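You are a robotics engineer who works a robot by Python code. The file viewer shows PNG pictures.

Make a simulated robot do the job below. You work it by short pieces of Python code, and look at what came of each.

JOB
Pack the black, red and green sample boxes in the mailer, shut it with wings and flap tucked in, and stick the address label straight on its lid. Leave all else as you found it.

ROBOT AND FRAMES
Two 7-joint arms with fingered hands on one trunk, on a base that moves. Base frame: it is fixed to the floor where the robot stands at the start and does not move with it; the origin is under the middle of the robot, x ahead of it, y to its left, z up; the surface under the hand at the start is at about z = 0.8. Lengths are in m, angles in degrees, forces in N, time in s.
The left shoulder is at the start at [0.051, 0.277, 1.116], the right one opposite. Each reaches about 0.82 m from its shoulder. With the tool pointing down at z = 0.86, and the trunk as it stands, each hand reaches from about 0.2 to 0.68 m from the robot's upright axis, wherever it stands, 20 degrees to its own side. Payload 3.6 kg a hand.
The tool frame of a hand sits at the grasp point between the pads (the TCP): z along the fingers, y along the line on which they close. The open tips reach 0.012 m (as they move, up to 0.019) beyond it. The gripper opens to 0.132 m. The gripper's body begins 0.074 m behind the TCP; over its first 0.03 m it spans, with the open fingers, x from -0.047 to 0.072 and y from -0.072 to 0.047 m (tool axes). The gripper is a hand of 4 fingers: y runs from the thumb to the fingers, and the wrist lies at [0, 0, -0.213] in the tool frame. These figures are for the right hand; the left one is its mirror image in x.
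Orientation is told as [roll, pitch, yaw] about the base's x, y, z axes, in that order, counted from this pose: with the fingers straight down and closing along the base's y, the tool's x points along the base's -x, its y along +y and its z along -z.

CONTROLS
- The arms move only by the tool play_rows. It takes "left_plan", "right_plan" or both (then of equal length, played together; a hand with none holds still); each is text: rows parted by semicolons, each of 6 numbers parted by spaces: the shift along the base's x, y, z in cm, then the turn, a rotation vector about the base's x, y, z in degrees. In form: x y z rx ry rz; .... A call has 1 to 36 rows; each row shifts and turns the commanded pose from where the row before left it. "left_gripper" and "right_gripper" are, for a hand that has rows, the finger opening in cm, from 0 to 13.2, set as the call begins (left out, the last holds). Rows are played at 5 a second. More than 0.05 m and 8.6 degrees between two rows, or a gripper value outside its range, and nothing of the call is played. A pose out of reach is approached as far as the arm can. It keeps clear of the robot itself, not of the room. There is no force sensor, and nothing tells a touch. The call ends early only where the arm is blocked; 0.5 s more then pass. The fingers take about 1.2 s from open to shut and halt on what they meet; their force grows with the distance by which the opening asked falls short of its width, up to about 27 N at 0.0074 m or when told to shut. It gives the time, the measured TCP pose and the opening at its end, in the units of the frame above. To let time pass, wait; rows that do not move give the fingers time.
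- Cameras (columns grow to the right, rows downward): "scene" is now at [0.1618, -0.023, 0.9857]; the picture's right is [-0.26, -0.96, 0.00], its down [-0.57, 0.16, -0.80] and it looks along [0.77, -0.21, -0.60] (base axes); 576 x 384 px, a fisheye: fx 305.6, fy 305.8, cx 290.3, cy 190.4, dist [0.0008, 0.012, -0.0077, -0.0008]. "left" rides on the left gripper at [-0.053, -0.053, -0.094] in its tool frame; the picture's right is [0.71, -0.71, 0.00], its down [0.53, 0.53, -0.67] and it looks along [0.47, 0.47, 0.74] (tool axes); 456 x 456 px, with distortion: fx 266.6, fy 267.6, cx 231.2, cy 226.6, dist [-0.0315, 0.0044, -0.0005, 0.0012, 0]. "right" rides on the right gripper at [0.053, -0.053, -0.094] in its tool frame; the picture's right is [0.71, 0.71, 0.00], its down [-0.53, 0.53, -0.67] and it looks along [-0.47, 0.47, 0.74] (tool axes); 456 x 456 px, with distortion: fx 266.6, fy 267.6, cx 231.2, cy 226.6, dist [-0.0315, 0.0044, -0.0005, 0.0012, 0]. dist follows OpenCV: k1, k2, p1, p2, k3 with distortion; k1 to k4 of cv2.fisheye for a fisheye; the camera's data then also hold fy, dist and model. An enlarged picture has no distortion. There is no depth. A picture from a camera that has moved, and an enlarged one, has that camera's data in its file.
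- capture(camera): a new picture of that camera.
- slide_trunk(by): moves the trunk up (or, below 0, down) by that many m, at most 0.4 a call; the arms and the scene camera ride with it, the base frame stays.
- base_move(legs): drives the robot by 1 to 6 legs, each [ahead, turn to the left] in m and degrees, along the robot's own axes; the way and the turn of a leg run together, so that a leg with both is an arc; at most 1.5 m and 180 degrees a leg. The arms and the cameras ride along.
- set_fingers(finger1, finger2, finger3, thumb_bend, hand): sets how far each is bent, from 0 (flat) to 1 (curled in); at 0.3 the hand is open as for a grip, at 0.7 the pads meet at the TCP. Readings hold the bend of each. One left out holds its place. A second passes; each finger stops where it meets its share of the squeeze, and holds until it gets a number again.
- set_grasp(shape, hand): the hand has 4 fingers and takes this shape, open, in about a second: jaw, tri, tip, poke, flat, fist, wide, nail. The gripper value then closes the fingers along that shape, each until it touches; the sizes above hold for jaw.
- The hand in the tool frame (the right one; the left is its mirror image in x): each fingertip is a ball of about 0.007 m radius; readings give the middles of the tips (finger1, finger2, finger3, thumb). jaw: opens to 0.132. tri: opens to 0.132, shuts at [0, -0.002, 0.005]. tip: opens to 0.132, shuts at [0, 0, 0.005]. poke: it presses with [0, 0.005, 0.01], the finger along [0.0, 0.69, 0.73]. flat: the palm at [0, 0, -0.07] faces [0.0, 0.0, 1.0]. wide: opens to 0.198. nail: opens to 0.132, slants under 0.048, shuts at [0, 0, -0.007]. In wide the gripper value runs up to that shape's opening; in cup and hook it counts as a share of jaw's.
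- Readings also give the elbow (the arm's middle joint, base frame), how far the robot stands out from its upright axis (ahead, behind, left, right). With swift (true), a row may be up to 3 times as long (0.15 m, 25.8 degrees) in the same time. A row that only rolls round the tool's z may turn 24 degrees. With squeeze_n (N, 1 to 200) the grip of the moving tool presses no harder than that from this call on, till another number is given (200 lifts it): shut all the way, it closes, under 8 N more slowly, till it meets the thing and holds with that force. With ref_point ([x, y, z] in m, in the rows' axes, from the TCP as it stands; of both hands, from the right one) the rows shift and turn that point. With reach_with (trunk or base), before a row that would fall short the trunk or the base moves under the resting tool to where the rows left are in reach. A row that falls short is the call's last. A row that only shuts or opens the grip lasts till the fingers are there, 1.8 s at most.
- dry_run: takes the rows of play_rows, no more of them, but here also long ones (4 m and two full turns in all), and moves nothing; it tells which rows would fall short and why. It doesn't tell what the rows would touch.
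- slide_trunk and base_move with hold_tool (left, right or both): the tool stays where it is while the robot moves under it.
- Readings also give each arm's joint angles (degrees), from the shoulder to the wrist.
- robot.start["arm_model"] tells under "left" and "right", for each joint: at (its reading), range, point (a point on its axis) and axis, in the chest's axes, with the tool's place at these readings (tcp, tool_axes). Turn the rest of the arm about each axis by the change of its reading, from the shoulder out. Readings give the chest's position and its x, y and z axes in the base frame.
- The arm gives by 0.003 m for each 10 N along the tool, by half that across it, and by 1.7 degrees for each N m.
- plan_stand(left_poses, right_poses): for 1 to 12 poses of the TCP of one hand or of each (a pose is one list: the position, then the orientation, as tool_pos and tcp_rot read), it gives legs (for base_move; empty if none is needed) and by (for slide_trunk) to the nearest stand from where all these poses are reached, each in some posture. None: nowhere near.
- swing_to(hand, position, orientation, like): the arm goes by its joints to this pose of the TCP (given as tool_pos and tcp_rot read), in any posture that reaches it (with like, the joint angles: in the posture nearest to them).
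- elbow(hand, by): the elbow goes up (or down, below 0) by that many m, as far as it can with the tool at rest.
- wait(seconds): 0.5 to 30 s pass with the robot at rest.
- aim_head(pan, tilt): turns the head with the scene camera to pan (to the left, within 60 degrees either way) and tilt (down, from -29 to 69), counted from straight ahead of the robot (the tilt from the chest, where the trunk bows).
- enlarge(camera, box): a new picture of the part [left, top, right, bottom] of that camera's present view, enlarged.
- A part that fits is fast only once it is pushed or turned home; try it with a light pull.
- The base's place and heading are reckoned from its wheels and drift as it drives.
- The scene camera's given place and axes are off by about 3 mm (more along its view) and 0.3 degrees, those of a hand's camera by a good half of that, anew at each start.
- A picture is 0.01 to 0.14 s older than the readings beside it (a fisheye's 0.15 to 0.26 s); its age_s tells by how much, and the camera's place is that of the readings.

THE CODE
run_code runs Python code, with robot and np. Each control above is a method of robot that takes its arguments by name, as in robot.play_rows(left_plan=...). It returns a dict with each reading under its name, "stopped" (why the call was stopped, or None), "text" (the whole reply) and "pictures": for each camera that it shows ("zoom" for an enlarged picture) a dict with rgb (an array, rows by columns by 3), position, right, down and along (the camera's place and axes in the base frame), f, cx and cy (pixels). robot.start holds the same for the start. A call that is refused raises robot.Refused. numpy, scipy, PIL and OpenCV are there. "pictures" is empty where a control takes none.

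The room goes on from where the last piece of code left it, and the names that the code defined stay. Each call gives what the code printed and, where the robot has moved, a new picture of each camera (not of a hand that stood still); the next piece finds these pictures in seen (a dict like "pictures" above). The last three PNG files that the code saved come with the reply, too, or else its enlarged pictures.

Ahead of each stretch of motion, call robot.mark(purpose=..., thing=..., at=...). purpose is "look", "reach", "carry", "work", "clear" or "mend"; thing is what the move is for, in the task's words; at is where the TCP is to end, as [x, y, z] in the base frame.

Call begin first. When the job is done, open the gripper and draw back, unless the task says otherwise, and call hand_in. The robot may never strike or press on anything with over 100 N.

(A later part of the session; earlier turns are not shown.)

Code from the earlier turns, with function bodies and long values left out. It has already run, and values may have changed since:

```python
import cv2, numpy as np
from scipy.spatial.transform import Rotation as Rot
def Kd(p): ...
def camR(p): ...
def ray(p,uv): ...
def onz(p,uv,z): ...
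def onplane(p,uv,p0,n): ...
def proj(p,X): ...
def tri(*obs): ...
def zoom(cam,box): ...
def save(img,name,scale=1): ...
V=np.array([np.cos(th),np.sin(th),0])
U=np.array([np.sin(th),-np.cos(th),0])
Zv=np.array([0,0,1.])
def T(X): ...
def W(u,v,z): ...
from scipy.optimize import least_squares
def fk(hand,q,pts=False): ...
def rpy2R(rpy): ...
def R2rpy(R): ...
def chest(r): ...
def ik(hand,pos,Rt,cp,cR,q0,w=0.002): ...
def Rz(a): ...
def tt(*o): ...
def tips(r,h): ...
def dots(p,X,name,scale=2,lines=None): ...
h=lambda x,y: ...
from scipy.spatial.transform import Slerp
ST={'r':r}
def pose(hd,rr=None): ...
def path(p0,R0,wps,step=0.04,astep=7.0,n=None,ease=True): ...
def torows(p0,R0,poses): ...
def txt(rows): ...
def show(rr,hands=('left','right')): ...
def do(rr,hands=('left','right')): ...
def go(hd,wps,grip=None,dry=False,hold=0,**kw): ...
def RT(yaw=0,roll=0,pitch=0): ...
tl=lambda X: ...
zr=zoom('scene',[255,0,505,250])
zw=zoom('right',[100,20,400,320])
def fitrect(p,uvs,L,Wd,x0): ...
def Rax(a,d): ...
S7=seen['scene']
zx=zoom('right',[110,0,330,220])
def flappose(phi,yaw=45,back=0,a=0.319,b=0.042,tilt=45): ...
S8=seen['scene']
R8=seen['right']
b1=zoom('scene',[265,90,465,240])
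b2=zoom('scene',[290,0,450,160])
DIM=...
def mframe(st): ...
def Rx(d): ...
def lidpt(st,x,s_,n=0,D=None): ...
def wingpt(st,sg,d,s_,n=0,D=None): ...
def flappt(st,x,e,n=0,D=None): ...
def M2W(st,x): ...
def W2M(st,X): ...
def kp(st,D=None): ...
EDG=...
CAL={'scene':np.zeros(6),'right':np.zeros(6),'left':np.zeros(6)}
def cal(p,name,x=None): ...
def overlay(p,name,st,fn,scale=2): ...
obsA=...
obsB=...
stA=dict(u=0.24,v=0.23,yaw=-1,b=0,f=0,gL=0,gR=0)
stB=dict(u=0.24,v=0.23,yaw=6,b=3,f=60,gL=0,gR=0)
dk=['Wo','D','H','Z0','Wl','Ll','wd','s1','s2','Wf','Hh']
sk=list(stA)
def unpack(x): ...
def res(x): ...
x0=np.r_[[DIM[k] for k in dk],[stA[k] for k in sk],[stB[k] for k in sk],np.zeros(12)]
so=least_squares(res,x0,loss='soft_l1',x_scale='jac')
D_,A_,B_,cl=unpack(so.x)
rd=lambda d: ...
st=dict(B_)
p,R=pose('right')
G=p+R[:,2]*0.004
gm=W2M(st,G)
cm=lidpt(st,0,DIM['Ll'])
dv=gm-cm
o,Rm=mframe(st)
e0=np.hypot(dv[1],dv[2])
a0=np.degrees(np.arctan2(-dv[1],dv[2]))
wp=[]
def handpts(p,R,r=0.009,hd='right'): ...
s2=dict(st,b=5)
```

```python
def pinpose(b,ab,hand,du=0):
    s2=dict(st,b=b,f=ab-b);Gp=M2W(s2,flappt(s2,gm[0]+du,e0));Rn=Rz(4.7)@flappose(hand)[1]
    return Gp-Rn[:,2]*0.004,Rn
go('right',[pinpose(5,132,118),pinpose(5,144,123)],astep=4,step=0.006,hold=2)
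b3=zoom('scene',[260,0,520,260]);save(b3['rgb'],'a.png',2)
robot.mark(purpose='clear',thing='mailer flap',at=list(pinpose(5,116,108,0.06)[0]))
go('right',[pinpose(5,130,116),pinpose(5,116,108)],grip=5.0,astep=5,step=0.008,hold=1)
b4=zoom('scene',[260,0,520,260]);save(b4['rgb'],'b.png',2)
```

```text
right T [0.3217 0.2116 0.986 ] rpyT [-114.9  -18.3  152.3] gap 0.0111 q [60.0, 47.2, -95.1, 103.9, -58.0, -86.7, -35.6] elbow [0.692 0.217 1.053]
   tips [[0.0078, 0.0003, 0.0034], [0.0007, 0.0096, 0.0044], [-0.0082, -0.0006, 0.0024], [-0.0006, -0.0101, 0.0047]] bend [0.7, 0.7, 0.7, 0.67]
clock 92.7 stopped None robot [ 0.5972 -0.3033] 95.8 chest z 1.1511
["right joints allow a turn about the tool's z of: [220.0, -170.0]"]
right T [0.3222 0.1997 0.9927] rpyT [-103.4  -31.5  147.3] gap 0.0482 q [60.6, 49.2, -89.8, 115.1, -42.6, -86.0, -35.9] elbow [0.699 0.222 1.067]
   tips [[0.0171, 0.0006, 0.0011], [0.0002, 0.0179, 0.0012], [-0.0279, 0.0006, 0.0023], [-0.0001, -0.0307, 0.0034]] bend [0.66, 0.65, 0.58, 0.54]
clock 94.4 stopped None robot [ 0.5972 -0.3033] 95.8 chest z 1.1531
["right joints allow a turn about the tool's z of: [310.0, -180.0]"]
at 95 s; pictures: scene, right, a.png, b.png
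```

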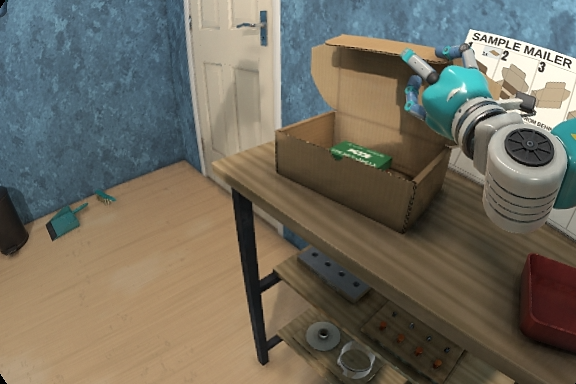

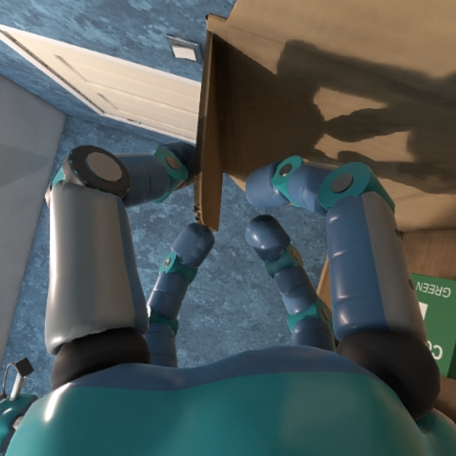

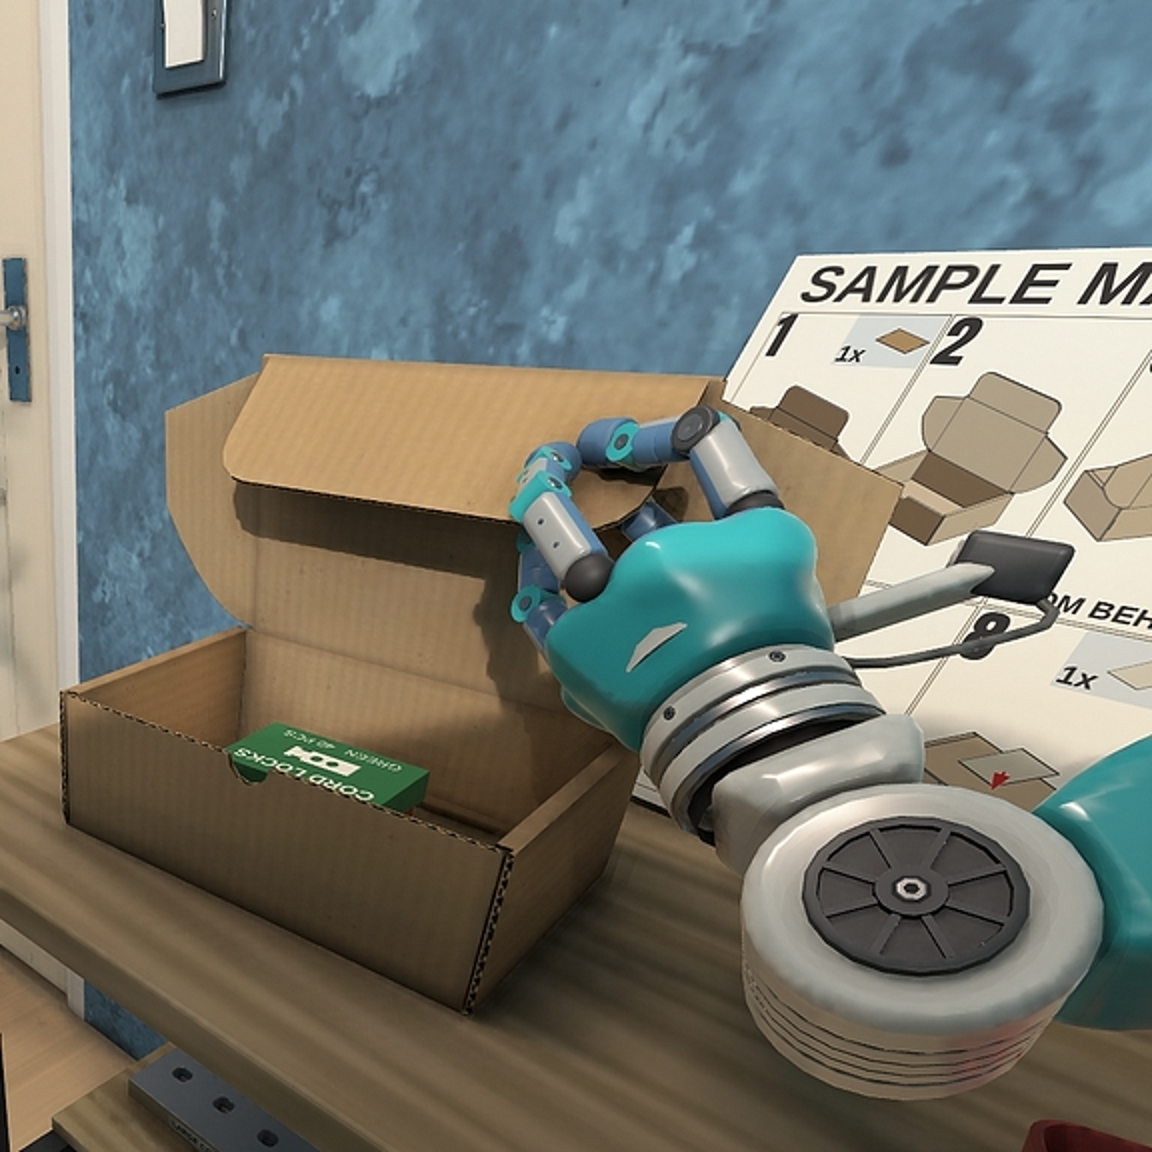

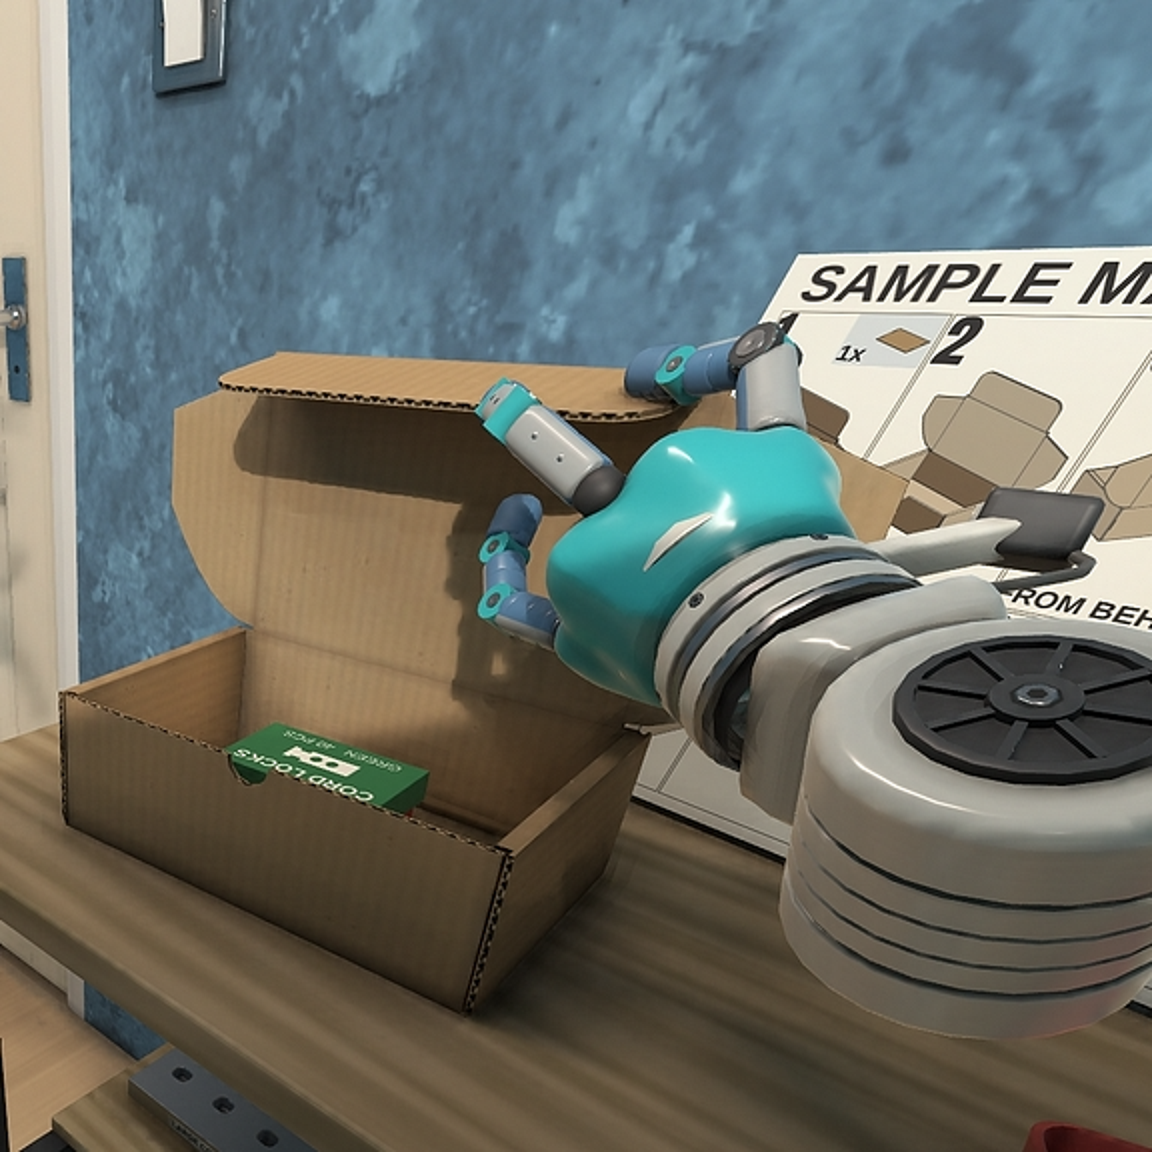

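```python
p,R=pose('right')
Rend=Rax(V,55)@RT(45)
wp=[(p+0.03*U-0.025*V+0.012*Zv,Rz(4.7)@flappose(100)[1]),(p+0.075*U-0.06*V+0.045*Zv,Rz(4.7)@flappose(80)[1]),(W(0.45,0.10,1.10),flappose(50)[1])]
go('right',wp,dry=True)
go('right',wp,step=0.03,astep=7)
b5=zoom('scene',[260,0,520,260]);save(b5['rgb'],'a.png',2)
```

```text
10 right hand would fall short: row 5, 6, 7, 8, 9, 10 (row 5: joint 4 at its end (1 is at the shoulder); short by 0.017 m and 5.0 degrees; the last pose is in reach with the trunk moved by -0.15 m; with reach_with the robot looks for a place from which the rows are in reach)
right fingertips at the last pose, as now bent (base frame): [[0.781, -0.389, 1.087], [0.761, -0.388, 1.096], [0.768, -0.372, 1.119], [0.802, -0.373, 1.104]]
right T [0.3965 0.1429 1.0373] rpyT [-79.1 -51.4 130.3] gap 0.0489 q [20.5, 30.9, -37.1, 143.8, -25.6, -81.0, -78.7] elbow [0.771 0.108 0.9  ]
   tips [[0.0311, 0.0004, 0.0051], [-0.0002, 0.0322, 0.005], [-0.0312, 0.0003, 0.0046], [-0.0008, -0.0328, 0.0059]] bend [0.55, 0.55, 0.55, 0.55]
clock 96.9 stopped None robot [ 0.5972 -0.3033] 95.8 chest z 1.1532
['right hand out of reach, approached as far as the arm can: row 6 (row 6: joint 4 at its end (1 is at the shoulder); short by 0.016 m and 5.0 degrees)', "right joints allow a turn about the tool's z of: [100.0, -100.0]"]
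at 97 s; pictures: scene, right, a.png
```

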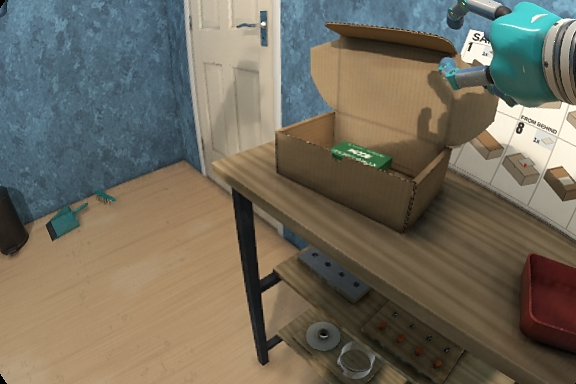

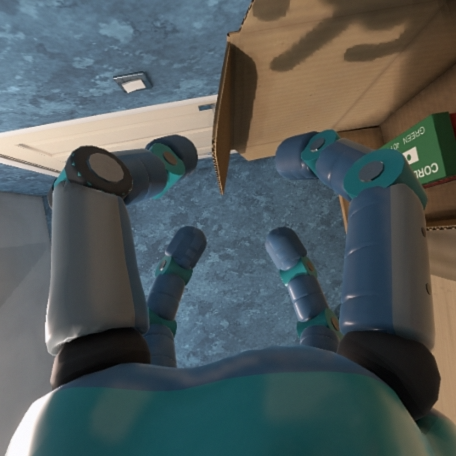

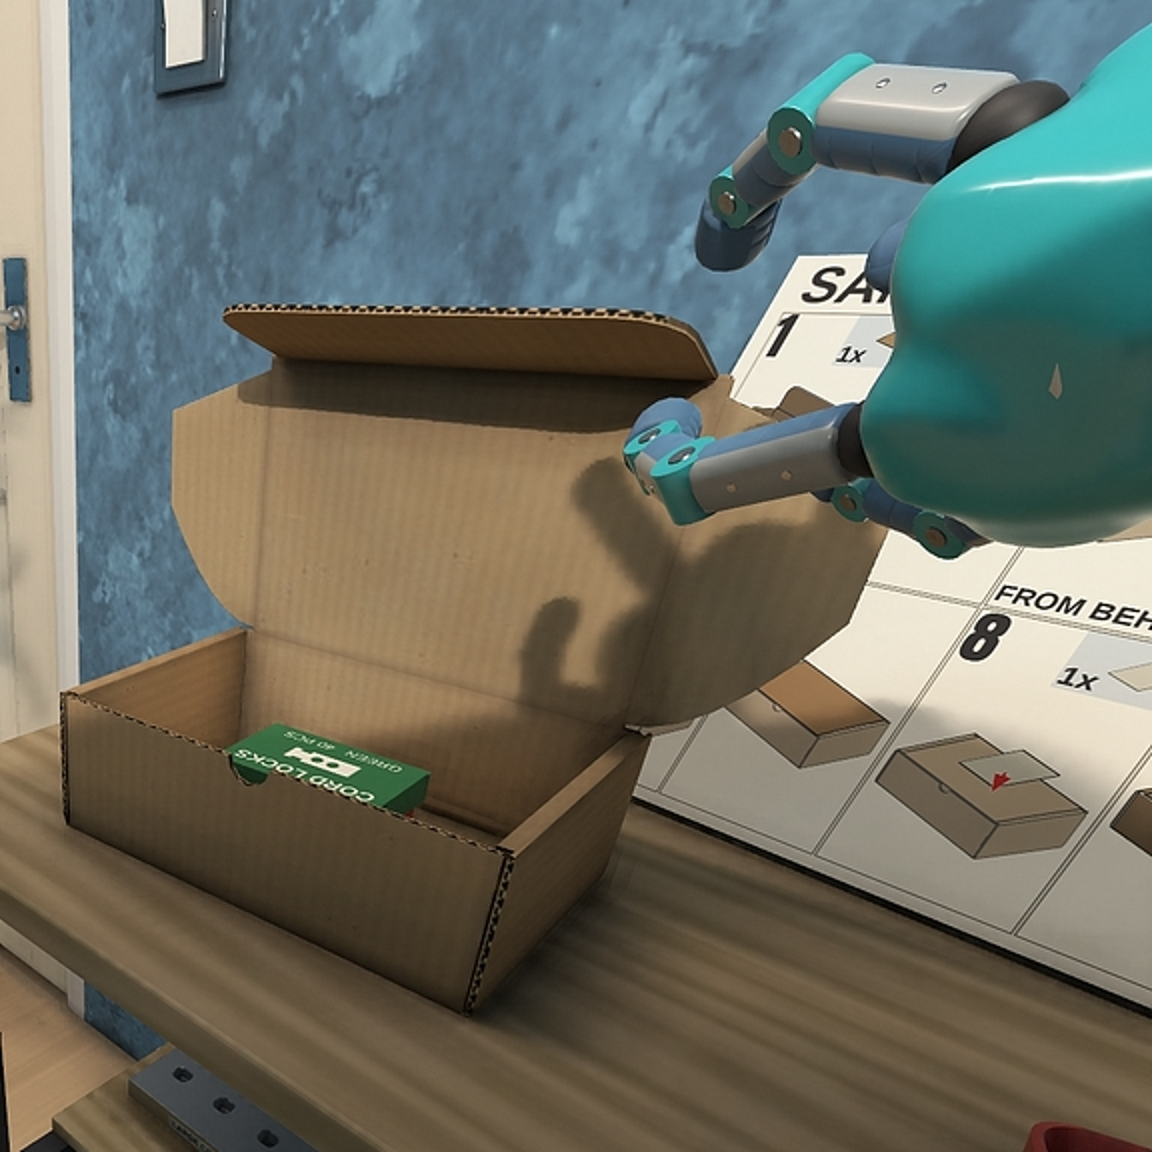

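```python
def fit(st0,obs,free,verbose=True):
    def f(x):
        s2=dict(st0);s2.update(zip(free,x));K=kp(s2);e=[]
        for p,n,pts in obs:
            q=cal(p,n)
            for k,uv in pts.items():
                e+=list((proj(q,K[k])[0]-uv)*np.linalg.norm(K[k]-q['position'])/p['f']*1000)
        return np.array(e)
    so=least_squares(f,[st0[k] for k in free],loss='soft_l1',x_scale='jac');s2=dict(st0);s2.update(zip(free,so.x))
    if verbose: print(rd(s2),so.fun.round(1))
    return s2
base_pts={'FL':h(59,691),'FR':h(514,851),'BR':h(651,732),'FbL':h(66,823),'FbR':h(471,1016),'hR':h(627,727)}
s_over=fit(dict(st,f=130),[(b3,'scene',{'cL':h(264,355),'cR':h(724,379),'fcL':h(225,470),'w1L':h(165,411)})],['b','f'])
st=fit(dict(st,f=70),[(b5,'scene',dict(base_pts,cL=h(272,359),cR=h(733,376),fcL=h(224,318),w1L=h(174,410),w2L=h(172,507),w2R=h(850,621)))],['u','v','yaw','b','f'])
d=np.abs(seen['scene']['rgb'].astype(int)-S7['rgb'].astype(int))[245:350,515:576];print('tray diff',d.mean())
_go=go
def go(hd,wps,grip=None,dry=False,hold=0,**kw):
    pk={k:kw.pop(k) for k in list(kw) if k in('step','astep','n','ease')}
    p0,R0=pose(hd);rows=torows(p0,R0,path(p0,R0,wps,**pk))
    if hold: rows=np.r_[rows,np.zeros((hold,6))]
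    a={hd+'_plan':txt(rows)};t=robot.dry_run(**a)['text']
    if dry: print(len(rows),t);return
    assert 'every row is in reach' in t,t
    if grip is not None: a[hd+'_gripper']=grip
    return do(robot.play_rows(**a,**kw),(hd,))
```

```text
{'u': 0.2453, 'v': 0.2465, 'yaw': 3.7332, 'b': 4.16, 'f': 135.1614, 'gL': -0.558, 'gR': 0.0} [-1.   1.   1.3 -0.1  0.3 -0.2  0.2  1.5]
{'u': 0.2452, 'v': 0.2478, 'yaw': 3.5197, 'b': 0.808, 'f': 73.0571, 'gL': -0.558, 'gR': 0.0} [ 0.1  0.7  0.5  2.2  0.4  0.8  0.1 -0.5 -0.2 -0.8 -1.4 -0.8  0.6 -2.9  0.6 -0.3 -1.5 -0.2  0.   0.6 -0.1 -2.  -0.1  0.2]
tray diff 11.017174082747854
at 97 s; pictures: none, as the robot has not moved
```

```python
robot.mark(purpose='reach',thing='mailer wings',at=list(W(0.43,0.27,0.98)))
do(robot.slide_trunk(by=0.11))
do(robot.base_move(legs=[[0,52.5],[0.33,0]]))
```

```text
left T [ 0.048  -0.1994  1.2414] rpyT [ 0.1  0.1 48. ] gap 0.1318 q [84.3, 61.0, -48.9, 88.3, -82.5, 114.7, -41.5] elbow [ 0.078 -0.463  1.336]
   tips [[-0.0729, -0.0002, 0.0048], [0.0007, 0.0729, 0.0042], [0.0732, -0.0003, 0.0047], [0.0008, -0.0732, 0.0046]] bend [0.3, 0.3, 0.3, 0.3]
right T [0.397  0.1419 1.1458] rpyT [-79.1 -51.4 130.3] gap 0.0489 q [18.5, 29.1, -35.8, 143.0, -25.3, -79.5, -80.5] elbow [0.773 0.099 1.005]
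   tips [[0.0311, 0.0004, 0.0051], [-0.0002, 0.0322, 0.005], [-0.0312, 0.0003, 0.0046], [-0.0008, -0.0328, 0.0059]] bend [0.55, 0.55, 0.55, 0.55]
clock 98.8 stopped None robot [ 0.5972 -0.3033] 95.8 chest z 1.2623
left T [-0.15   -0.6996  1.2418] rpyT [ 0.2  0.1 99.6] gap 0.1318 q [84.3, 61.1, -48.9, 88.3, -82.5, 114.7, -41.6] elbow [ 0.07  -0.842  1.334]
   tips [[-0.0729, -0.0002, 0.0048], [0.0007, 0.0729, 0.0042], [0.0732, -0.0003, 0.0047], [0.0008, -0.0732, 0.0046]] bend [0.3, 0.3, 0.3, 0.3]
right T [-0.2021 -0.2148  1.1473] rpyT [ -79.2  -51.6 -177.9] gap 0.0489 q [18.5, 29.1, -35.9, 143.1, -25.4, -79.5, -80.6] elbow [0.064 0.049 1.005]
   tips [[0.0311, 0.0004, 0.0051], [-0.0002, 0.0322, 0.005], [-0.0312, 0.0003, 0.0046], [-0.0008, -0.0328, 0.0059]] bend [0.55, 0.55, 0.55, 0.55]
clock 103.9 stopped None robot [ 0.2753 -0.3302] 146.9 chest z 1.2619
at 104 s; pictures: scene, right, left
```

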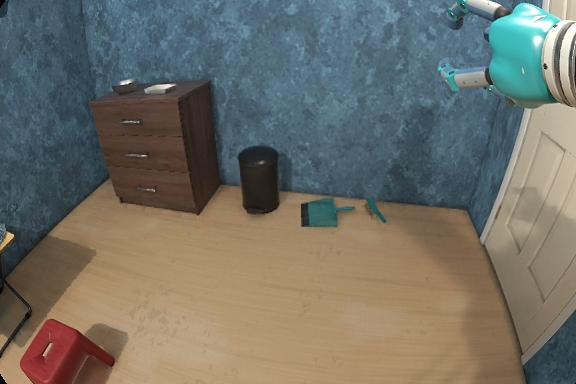

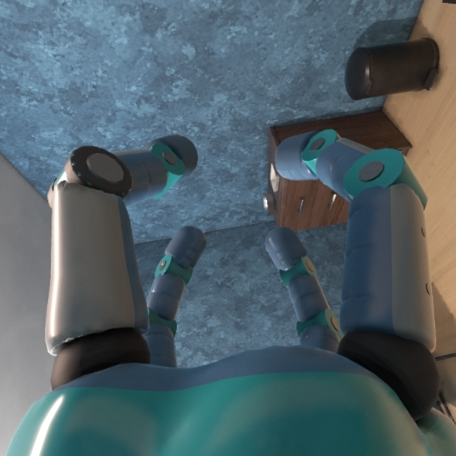

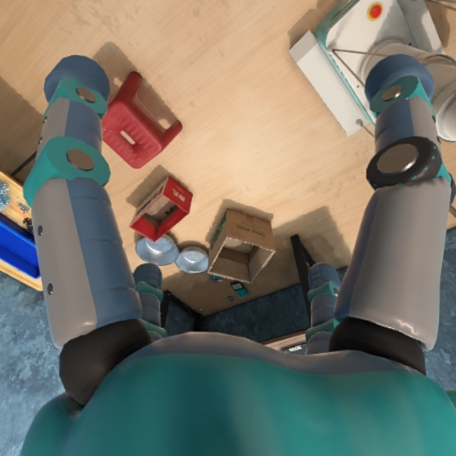

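```python
do(robot.base_move(legs=[[0,-96.5],[0.08,0]]))
```

```text
left T [-0.1359  0.1943  1.2432] rpyT [0.1 0.  6.7] gap 0.1318 q [84.3, 61.1, -48.9, 88.4, -82.5, 114.7, -41.3] elbow [-0.288 -0.015  1.335]
   tips [[-0.0729, -0.0002, 0.0048], [0.0007, 0.0729, 0.0042], [0.0732, -0.0003, 0.0047], [0.0008, -0.0732, 0.0046]] bend [0.3, 0.3, 0.3, 0.3]
right T [0.3515 0.2204 1.1478] rpyT [-79.4 -51.4  89.2] gap 0.0489 q [18.3, 29.4, -35.6, 143.1, -25.1, -79.2, -80.4] elbow [ 0.607 -0.061  1.004]
   tips [[0.0311, 0.0004, 0.0051], [-0.0002, 0.0322, 0.005], [-0.0312, 0.0003, 0.0046], [-0.0008, -0.0328, 0.0059]] bend [0.55, 0.55, 0.55, 0.55]
clock 109.7 stopped None robot [ 0.2115 -0.2491] 54.1 chest z 1.2624
at 110 s; pictures: scene, right, left
```

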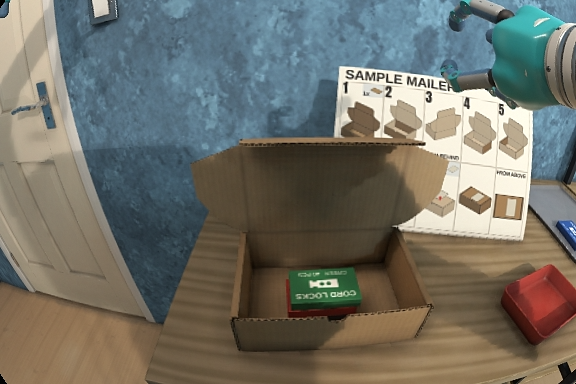

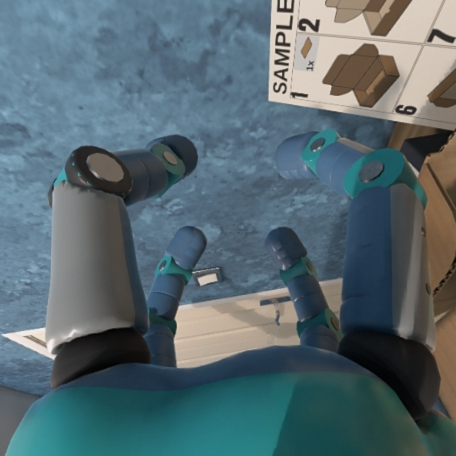

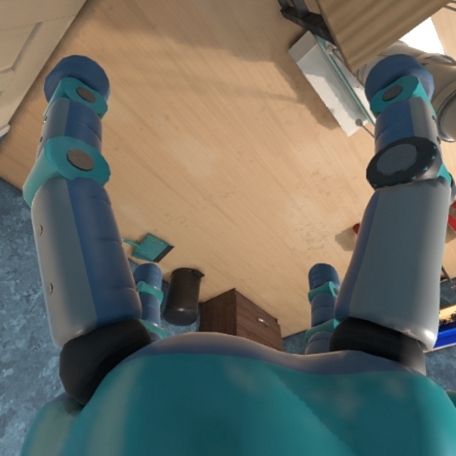

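```python
S9=seen['scene'];L9=seen['left']
c1=zoom('scene',[180,110,460,370]);save(c1['rgb'],'a.png',2)
c2=zoom('left',[260,0,400,140]);save(c2['rgb'],'b.png',1)
print(T(S9['position']),'table corner',T(onz(L9,(353,72),0.801)),T(onz(cal(S9,'scene'),(147,378),0.803)))
```

```text
[ 0.1916 -0.0857  1.16  ] table corner [0.0113 0.0315 0.801 ] [0.0026 0.031  0.803 ]
at 110 s; pictures: a.png, b.png
```

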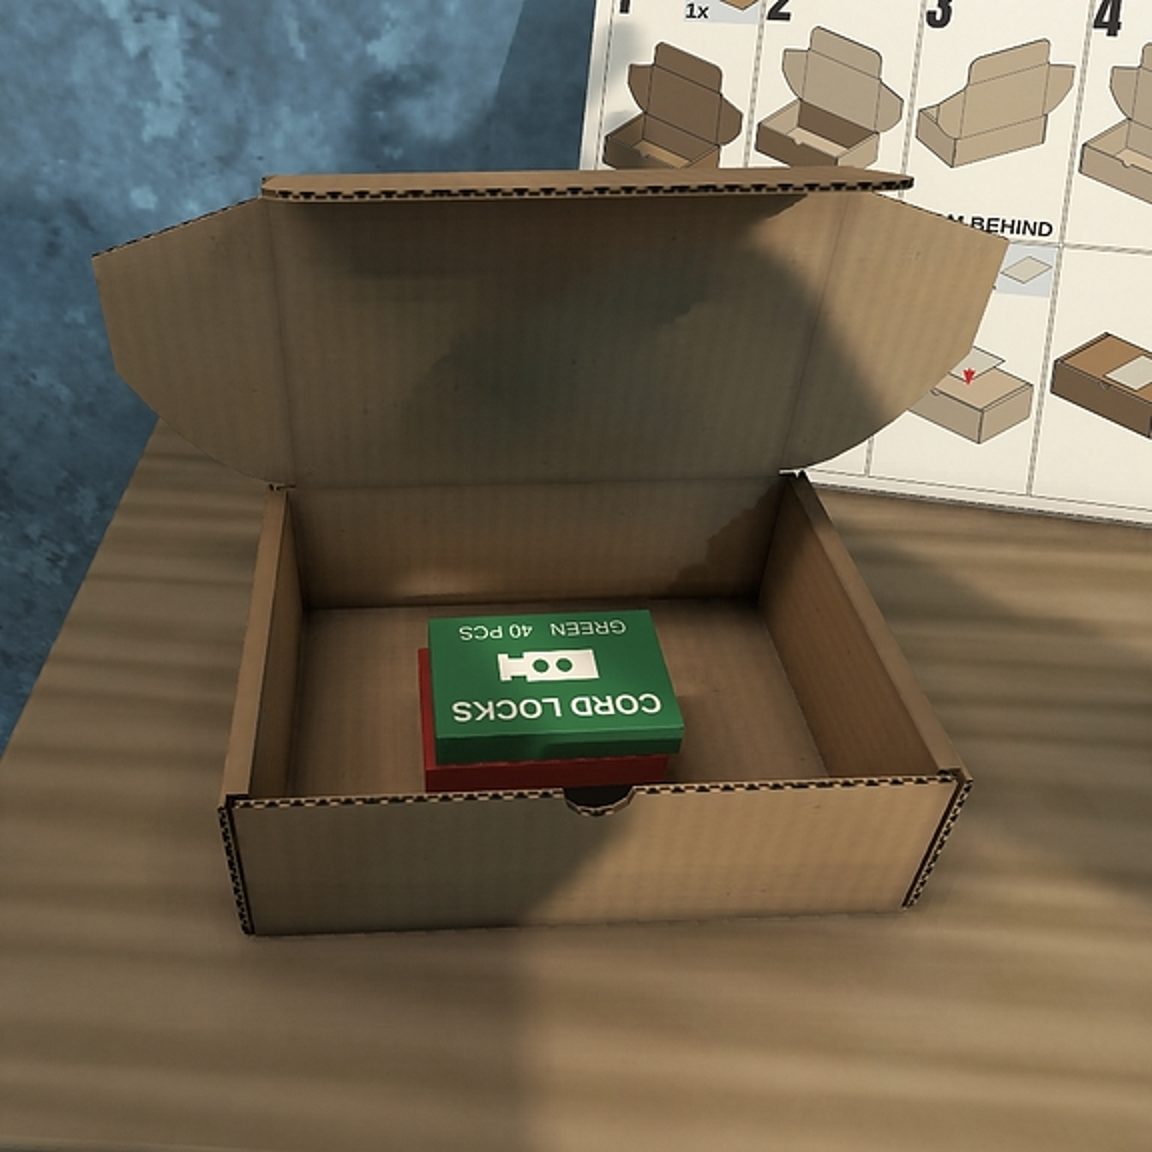

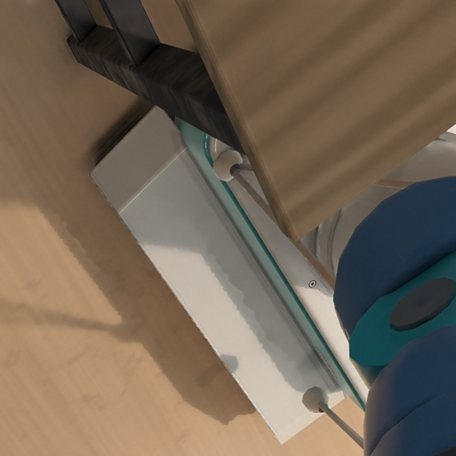

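```python
pts9={'FL':h(217,808),'FR':h(973,780),'FbL':h(243,934),'FbR':h(915,908),'BL':h(268,486),'BR':h(806,473),'BiL':h(288,487),'hR':h(780,473),'cL':h(264,179),'w1L':h(92,257),'w2L':h(115,373),'w1R':h(1009,238),'w2R':h(969,354),'fcR':h(911,182),'FiL':h(249,795),'FiR':h(938,771)}
st=fit(dict(st),[(c1,'scene',pts9)],['u','v','yaw','b','f','gL','gR'])
overlay(c1,'scene',st,'a.png')
print('sheet',[T(onz(cal(S9,'scene'),uv,0.806)) for uv in [(398,236),(523,242)]])
print('red tray',[T(onz(cal(S9,'scene'),uv,0.84)) for uv in [(502,288),(551,264),(545,326)]])
```

```text
{'u': 0.2052, 'v': 0.2566, 'yaw': 7.6196, 'b': 1.3751, 'f': 67.5587, 'gL': -1.2969, 'gR': -0.2211} [ 1.5 -0.6 -1.5  0.2  2.5 -0.6 -4.2 -0.2  0.9  2.2 -0.6  2.1  1.3  1.5 -0.9  2.1  1.   2.3  2.3  2.1  2.6  0.1 -2.1  3.9 -1.6  1.1 -1.2 -0.1  1.1  0.5 -0.7
  0.8]
sheet [array([0.3479, 0.3385, 0.806 ]), array([0.6287, 0.3232, 0.806 ])]
red tray [array([0.4842, 0.1792, 0.84  ]), array([0.6226, 0.223 , 0.84  ]), array([0.5331, 0.1003, 0.84  ])]
at 110 s; pictures: a.png
```

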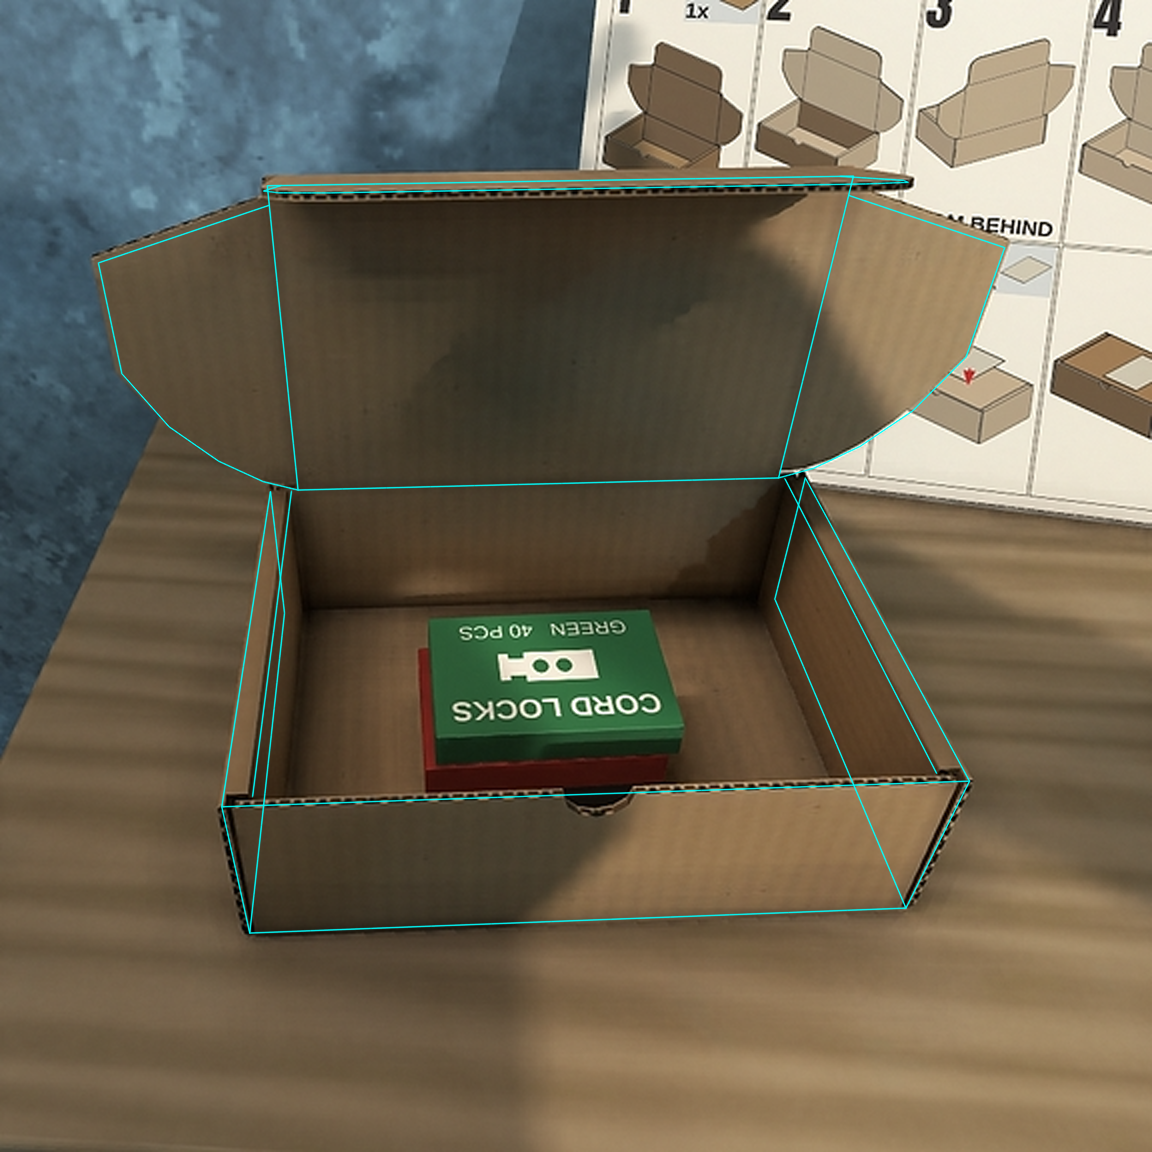

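```python
def mframe(st):
    Rm=np.array([U,V,Zv]).T@Rz(st['yaw']);return W(st['u'],st['v'],st.get('dz',0)),Rm
st=fit(dict(st,dz=0),[(c1,'scene',pts9)],['u','v','yaw','dz','b','f','gL','gR'])
def handR(st,sg,t=20,psi=8,cam='front'):
    "closed hand pointing inward; one finger lies on the front side"
    t,psi=np.radians([t,psi]);z=np.array([-sg*np.cos(t)*np.cos(psi),np.cos(t)*np.sin(psi),-np.sin(t)])
    f=np.array([-sg*np.sin(psi),-np.cos(psi),0]);up=np.cross(z,f);up*=np.sign(up[2])
    c=(f+up) if cam=='front' else (up-f)      # camera lies at (sg,-1) in the tool's x,y
    c/=np.linalg.norm(c);e=np.cross(z,c)
    if sg>0: x=(c+e)/2**.5
    else: x=(-c+e)/2**.5
    y=np.cross(z,x);Rm=mframe(st)[1]
    return Rm@np.array([x,y,z]).T,Rm@f
def wingpose(st,sg,g,b,dt=0.045,s_=0.093,off=(0,0,0),**kw):
    R,f=handR(st,sg,**kw);k='gR' if sg>0 else 'gL'
    P=lambda g,d,n:wingpt(dict(st,b=b,**{k:g}),sg,d,s_,n)
    tip=P(g,dt,0.0095) if g>=55 else P(g,DIM['wd'],0)+P(55,dt,0.0095)-P(55,DIM['wd'],0)
    tip=M2W(st,tip+np.array([sg*off[0],off[1],off[2]]))
    return tip-f*0.007-R[:,2]*0.004,R
cp,cR=chest(ST['r'])
for hd,sg in(('right',1),('left',-1)):
  for cam in('front','rear'):
    q=np.array([80,50,-50,70,80*sg,-90*sg,0.]);
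    for g,b in[(0,0),(50,4),(96,4),(96,52)]:
        p,R=wingpose(st,sg,g,b,cam=cam);q,e,ea=ik(hd,p,R,cp,cR,q);P=fk(hd,q,True)[2]
        print(hd,cam,g,b,q.round(0),round(e,1),'elbow',T(cp+cR@P[3]).round(2),'cam',W2M(st,p+R@np.array([sg*.053,-.053,-.094])).round(3),'turn',round(np.degrees(Rot.from_matrix(R@pose(hd)[1].T).magnitude())))
```

```text
{'u': 0.2048, 'v': 0.2543, 'yaw': 7.6648, 'b': 1.2858, 'f': 70.2879, 'gL': 0.6281, 'gR': 0.139, 'dz': 0.0039} [-0.1 -0.8  0.4 -0.3  1.1 -0.2 -2.5 -0.1 -0.5  0.7  0.3  0.3  0.1  0.  -0.1  0.3 -0.3 -0.6 -0.4  0.6  0.1 -0.6 -0.1  1.1  0.2 -1.  -0.1 -0.  -0.3  0.2  1.1
  0.2]
right front 0 0 [ 36.  38. -23.  62. 116. -75.   3.] 0.0 elbow [0.62 0.02 1.08] cam [ 0.232 -0.034  1.054] turn 168
right front 50 4 [ 25.  41. -23.  81. 114. -67.  10.] 0.0 elbow [ 0.65 -0.03  1.06] cam [ 0.209 -0.09   1.052] turn 168
right front 96 4 [ 23.  40. -25.  88. 111. -63.  15.] 0.0 elbow [ 0.65 -0.04  1.05] cam [ 0.176 -0.108  1.051] turn 168
right front 96 52 [ 14.  38. -26.  89. 110. -60.   6.] 0.0 elbow [ 0.65 -0.08  1.02] cam [ 0.176 -0.157  0.982] turn 168
right rear 0 0 [ 40.  45. -40.  62. 132. -67.  88.] 0.0 elbow [0.64 0.03 1.11] cam [0.247 0.071 1.054] turn 105
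right rear 50 4 [ 31.  50. -39.  82. 130. -57.  93.] 0.0 elbow [ 0.68 -0.01  1.1 ] cam [0.224 0.015 1.052] turn 105
right rear 96 4 [ 30.  50. -42.  89. 127. -51.  97.] 0.0 elbow [ 0.68 -0.01  1.1 ] cam [ 0.19  -0.003  1.051] turn 105
right rear 96 52 [ 20.  48. -42.  89. 126. -49.  88.] 0.0 elbow [ 0.68 -0.05  1.07] cam [ 0.19  -0.052  0.982] turn 105
left front 0 0 [  32.   29.  -23.   76.  -77.   63. -163.] 0.0 elbow [-0.22 -0.08  1.05] cam [-0.232 -0.034  1.054] turn 103
left front 50 4 [  24.   31.  -25.   91.  -82.   58. -155.] 0.0 elbow [-0.23 -0.12  1.03] cam [-0.209 -0.09   1.052] turn 103
left front 96 4 [  23.   29.  -28.   95.  -87.   54. -150.] 0.0 elbow [-0.22 -0.12  1.02] cam [-0.176 -0.108  1.051] turn 103
left front 96 52 [  14.   27.  -31.   95.  -88.   51. -160.] 0.0 elbow [-0.21 -0.17  0.99] cam [-0.176 -0.157  0.982] turn 103
left rear 0 0 [ 33.  32. -28.  76. -72.  60. -74.] 0.0 elbow [-0.23 -0.08  1.06] cam [-0.247  0.071  1.054] turn 71
left rear 50 4 [ 26.  34. -30.  91. -78.  53. -66.] 0.0 elbow [-0.24 -0.11  1.04] cam [-0.224  0.015  1.052] turn 71
left rear 96 4 [ 25.  32. -33.  95. -83.  49. -61.] 0.0 elbow [-0.23 -0.11  1.03] cam [-0.19  -0.003  1.051] turn 71
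left rear 96 52 [ 16.  31. -36.  95. -84.  46. -70.] 0.0 elbow [-0.22 -0.16  1.  ] cam [-0.19  -0.052  0.982] turn 71
at 110 s; pictures: none, as the robot has not moved
```

```python
def go2(wl,wr,gl=None,gr=None,dry=False,hold=0,n=None,step=0.04,astep=7.0,ease=True,**kw):
    N=n or max(len(path(*pose('left'),wl,step,astep,None,ease)),len(path(*pose('right'),wr,step,astep,None,ease)))
    a={}
    for hd,w in(('left',wl),('right',wr)):
        p0,R0=pose(hd);rows=torows(p0,R0,path(p0,R0,w,step,astep,N,ease))
        if hold: rows=np.r_[rows,np.zeros((hold,6))]
        a[hd+'_plan']=txt(rows)
    t=robot.dry_run(**a)['text']
    if dry: print(N,t);return
    assert 'fall short' not in t,t
    if gl is not None: a['left_gripper']=gl
    if gr is not None: a['right_gripper']=gr
    return do(robot.play_rows(**a,**kw))
WP=lambda sg,g,b,**k:wingpose(st,sg,g,b,cam='rear',**k)
def slerp(Ra,Rb,t): return Slerp([0,1],Rot.from_matrix([Ra,Rb]))(t).as_matrix()
pr,Rr=WP(1,0,1,off=(0.014,0.008,0));pl,Rl=WP(-1,0,1,off=(0.014,0.008,0))
wr=[(WP(1,0,1,off=(0.035,-0.005,0.14))[0],slerp(pose('right')[1],Rr,0.5)),(WP(1,0,1,off=(0.04,0.012,0.045))[0],slerp(pose('right')[1],Rr,0.9)),(pr,Rr)]
wl=[(WP(-1,0,1,off=(0.06,0.012,0.06))[0],slerp(pose('left')[1],Rl,0.8)),(pl,Rl)]
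go2(wl,wr,dry=True)
def clearance(hd,w,r):
    out=[]
    for p,R in path(*pose(hd),w):
        X=np.array([W2M(st,x) for x in handpts(p,R,r,hd)]);m=(np.abs(X[:,0])<0.185)&(X[:,1]>-0.08)&(X[:,1]<0.015)
        out.append((round(X[m,2].min(),3) if m.any() else None, round(max(T(x)[1] for x in handpts(p,R,r,hd)),2)))
    print(hd,out)
clearance('right',wr,0.02);clearance('left',wl,0.03)
```

```text
17 every row is in reach
left fingertips at the last pose, as now bent (base frame): [[0.601, 0.089, 0.975], [0.547, 0.035, 0.907], [0.537, -0.042, 0.975], [0.591, 0.013, 1.044]]
right fingertips at the last pose, as now bent (base frame): [[0.887, -0.157, 0.973], [0.874, -0.187, 0.943], [0.845, -0.203, 0.973], [0.857, -0.172, 1.003]]
right [(np.float64(1.121), np.float64(0.24)), (np.float64(1.114), np.float64(0.25)), (np.float64(1.109), np.float64(0.27)), (np.float64(1.102), np.float64(0.28)), (np.float64(1.096), np.float64(0.29)), (np.float64(1.137), np.float64(0.3)), (np.float64(1.13), np.float64(0.31)), (None, np.float64(0.32)), (None, np.float64(0.32)), (None, np.float64(0.33)), (None, np.float64(0.34)), (None, np.float64(0.35)), (None, np.float64(0.36)), (None, np.float64(0.37)), (None, np.float64(0.38)), (None, np.float64(0.38)), (None, np.float64(0.38))]
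left [(None, np.float64(0.27)), (None, np.float64(0.28)), (None, np.float64(0.28)), (None, np.float64(0.29)), (None, np.float64(0.29)), (None, np.float64(0.3)), (None, np.float64(0.3)), (None, np.float64(0.31)), (None, np.float64(0.31)), (None, np.float64(0.31)), (np.float64(0.981), np.float64(0.3)), (np.float64(0.971), np.float64(0.3))]
at 110 s; pictures: scene
```

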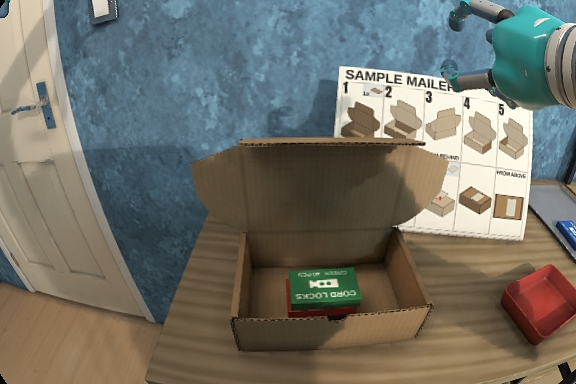

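```python
robot.mark(purpose='reach',thing='mailer wings',at=list(pr))
go2(wl,wr,gl=0,gr=0,squeeze_n=20)
d1=zoom('scene',[130,110,290,270]);save(d1['rgb'],'a.png',2)
d2=zoom('scene',[370,100,530,260]);save(d2['rgb'],'b.png',2)
```

```text
left T [0.0185 0.2632 0.9767] rpyT [-70.    0.   15.9] gap 0.0038 q [37.3, 39.8, -38.4, 75.0, -59.1, 53.9, -79.3] elbow [-0.258 -0.067  1.086]
   tips [[-0.0079, 0.0008, 0.0061], [-0.0004, 0.0085, 0.0057], [0.0079, 0.0004, 0.0054], [0.0007, -0.0102, 0.0053]] bend [0.69, 0.68, 0.69, 0.68]
right T [0.3847 0.3133 0.9749] rpyT [-70.1  -0.1 179.5] gap 0.0 q [47.9, 50.8, -59.0, 59.6, -28.4, 63.6, -101.7] elbow [0.659 0.046 1.147]
   tips [[0.0074, 0.0001, 0.0053], [0.0, 0.0056, 0.0038], [-0.0061, 0.0009, 0.0057], [-0.0001, -0.0029, 0.0067]] bend [0.7, 0.71, 0.7, 0.7]
clock 114.5 stopped None robot [ 0.2116 -0.2489] 54.1 chest z 1.2605
["left joints allow a turn about the tool's z of: [90.0, -320.0]", "right joints allow a turn about the tool's z of: [310.0, -80.0]"]
at 115 s; pictures: scene, right, left, a.png, b.png
```

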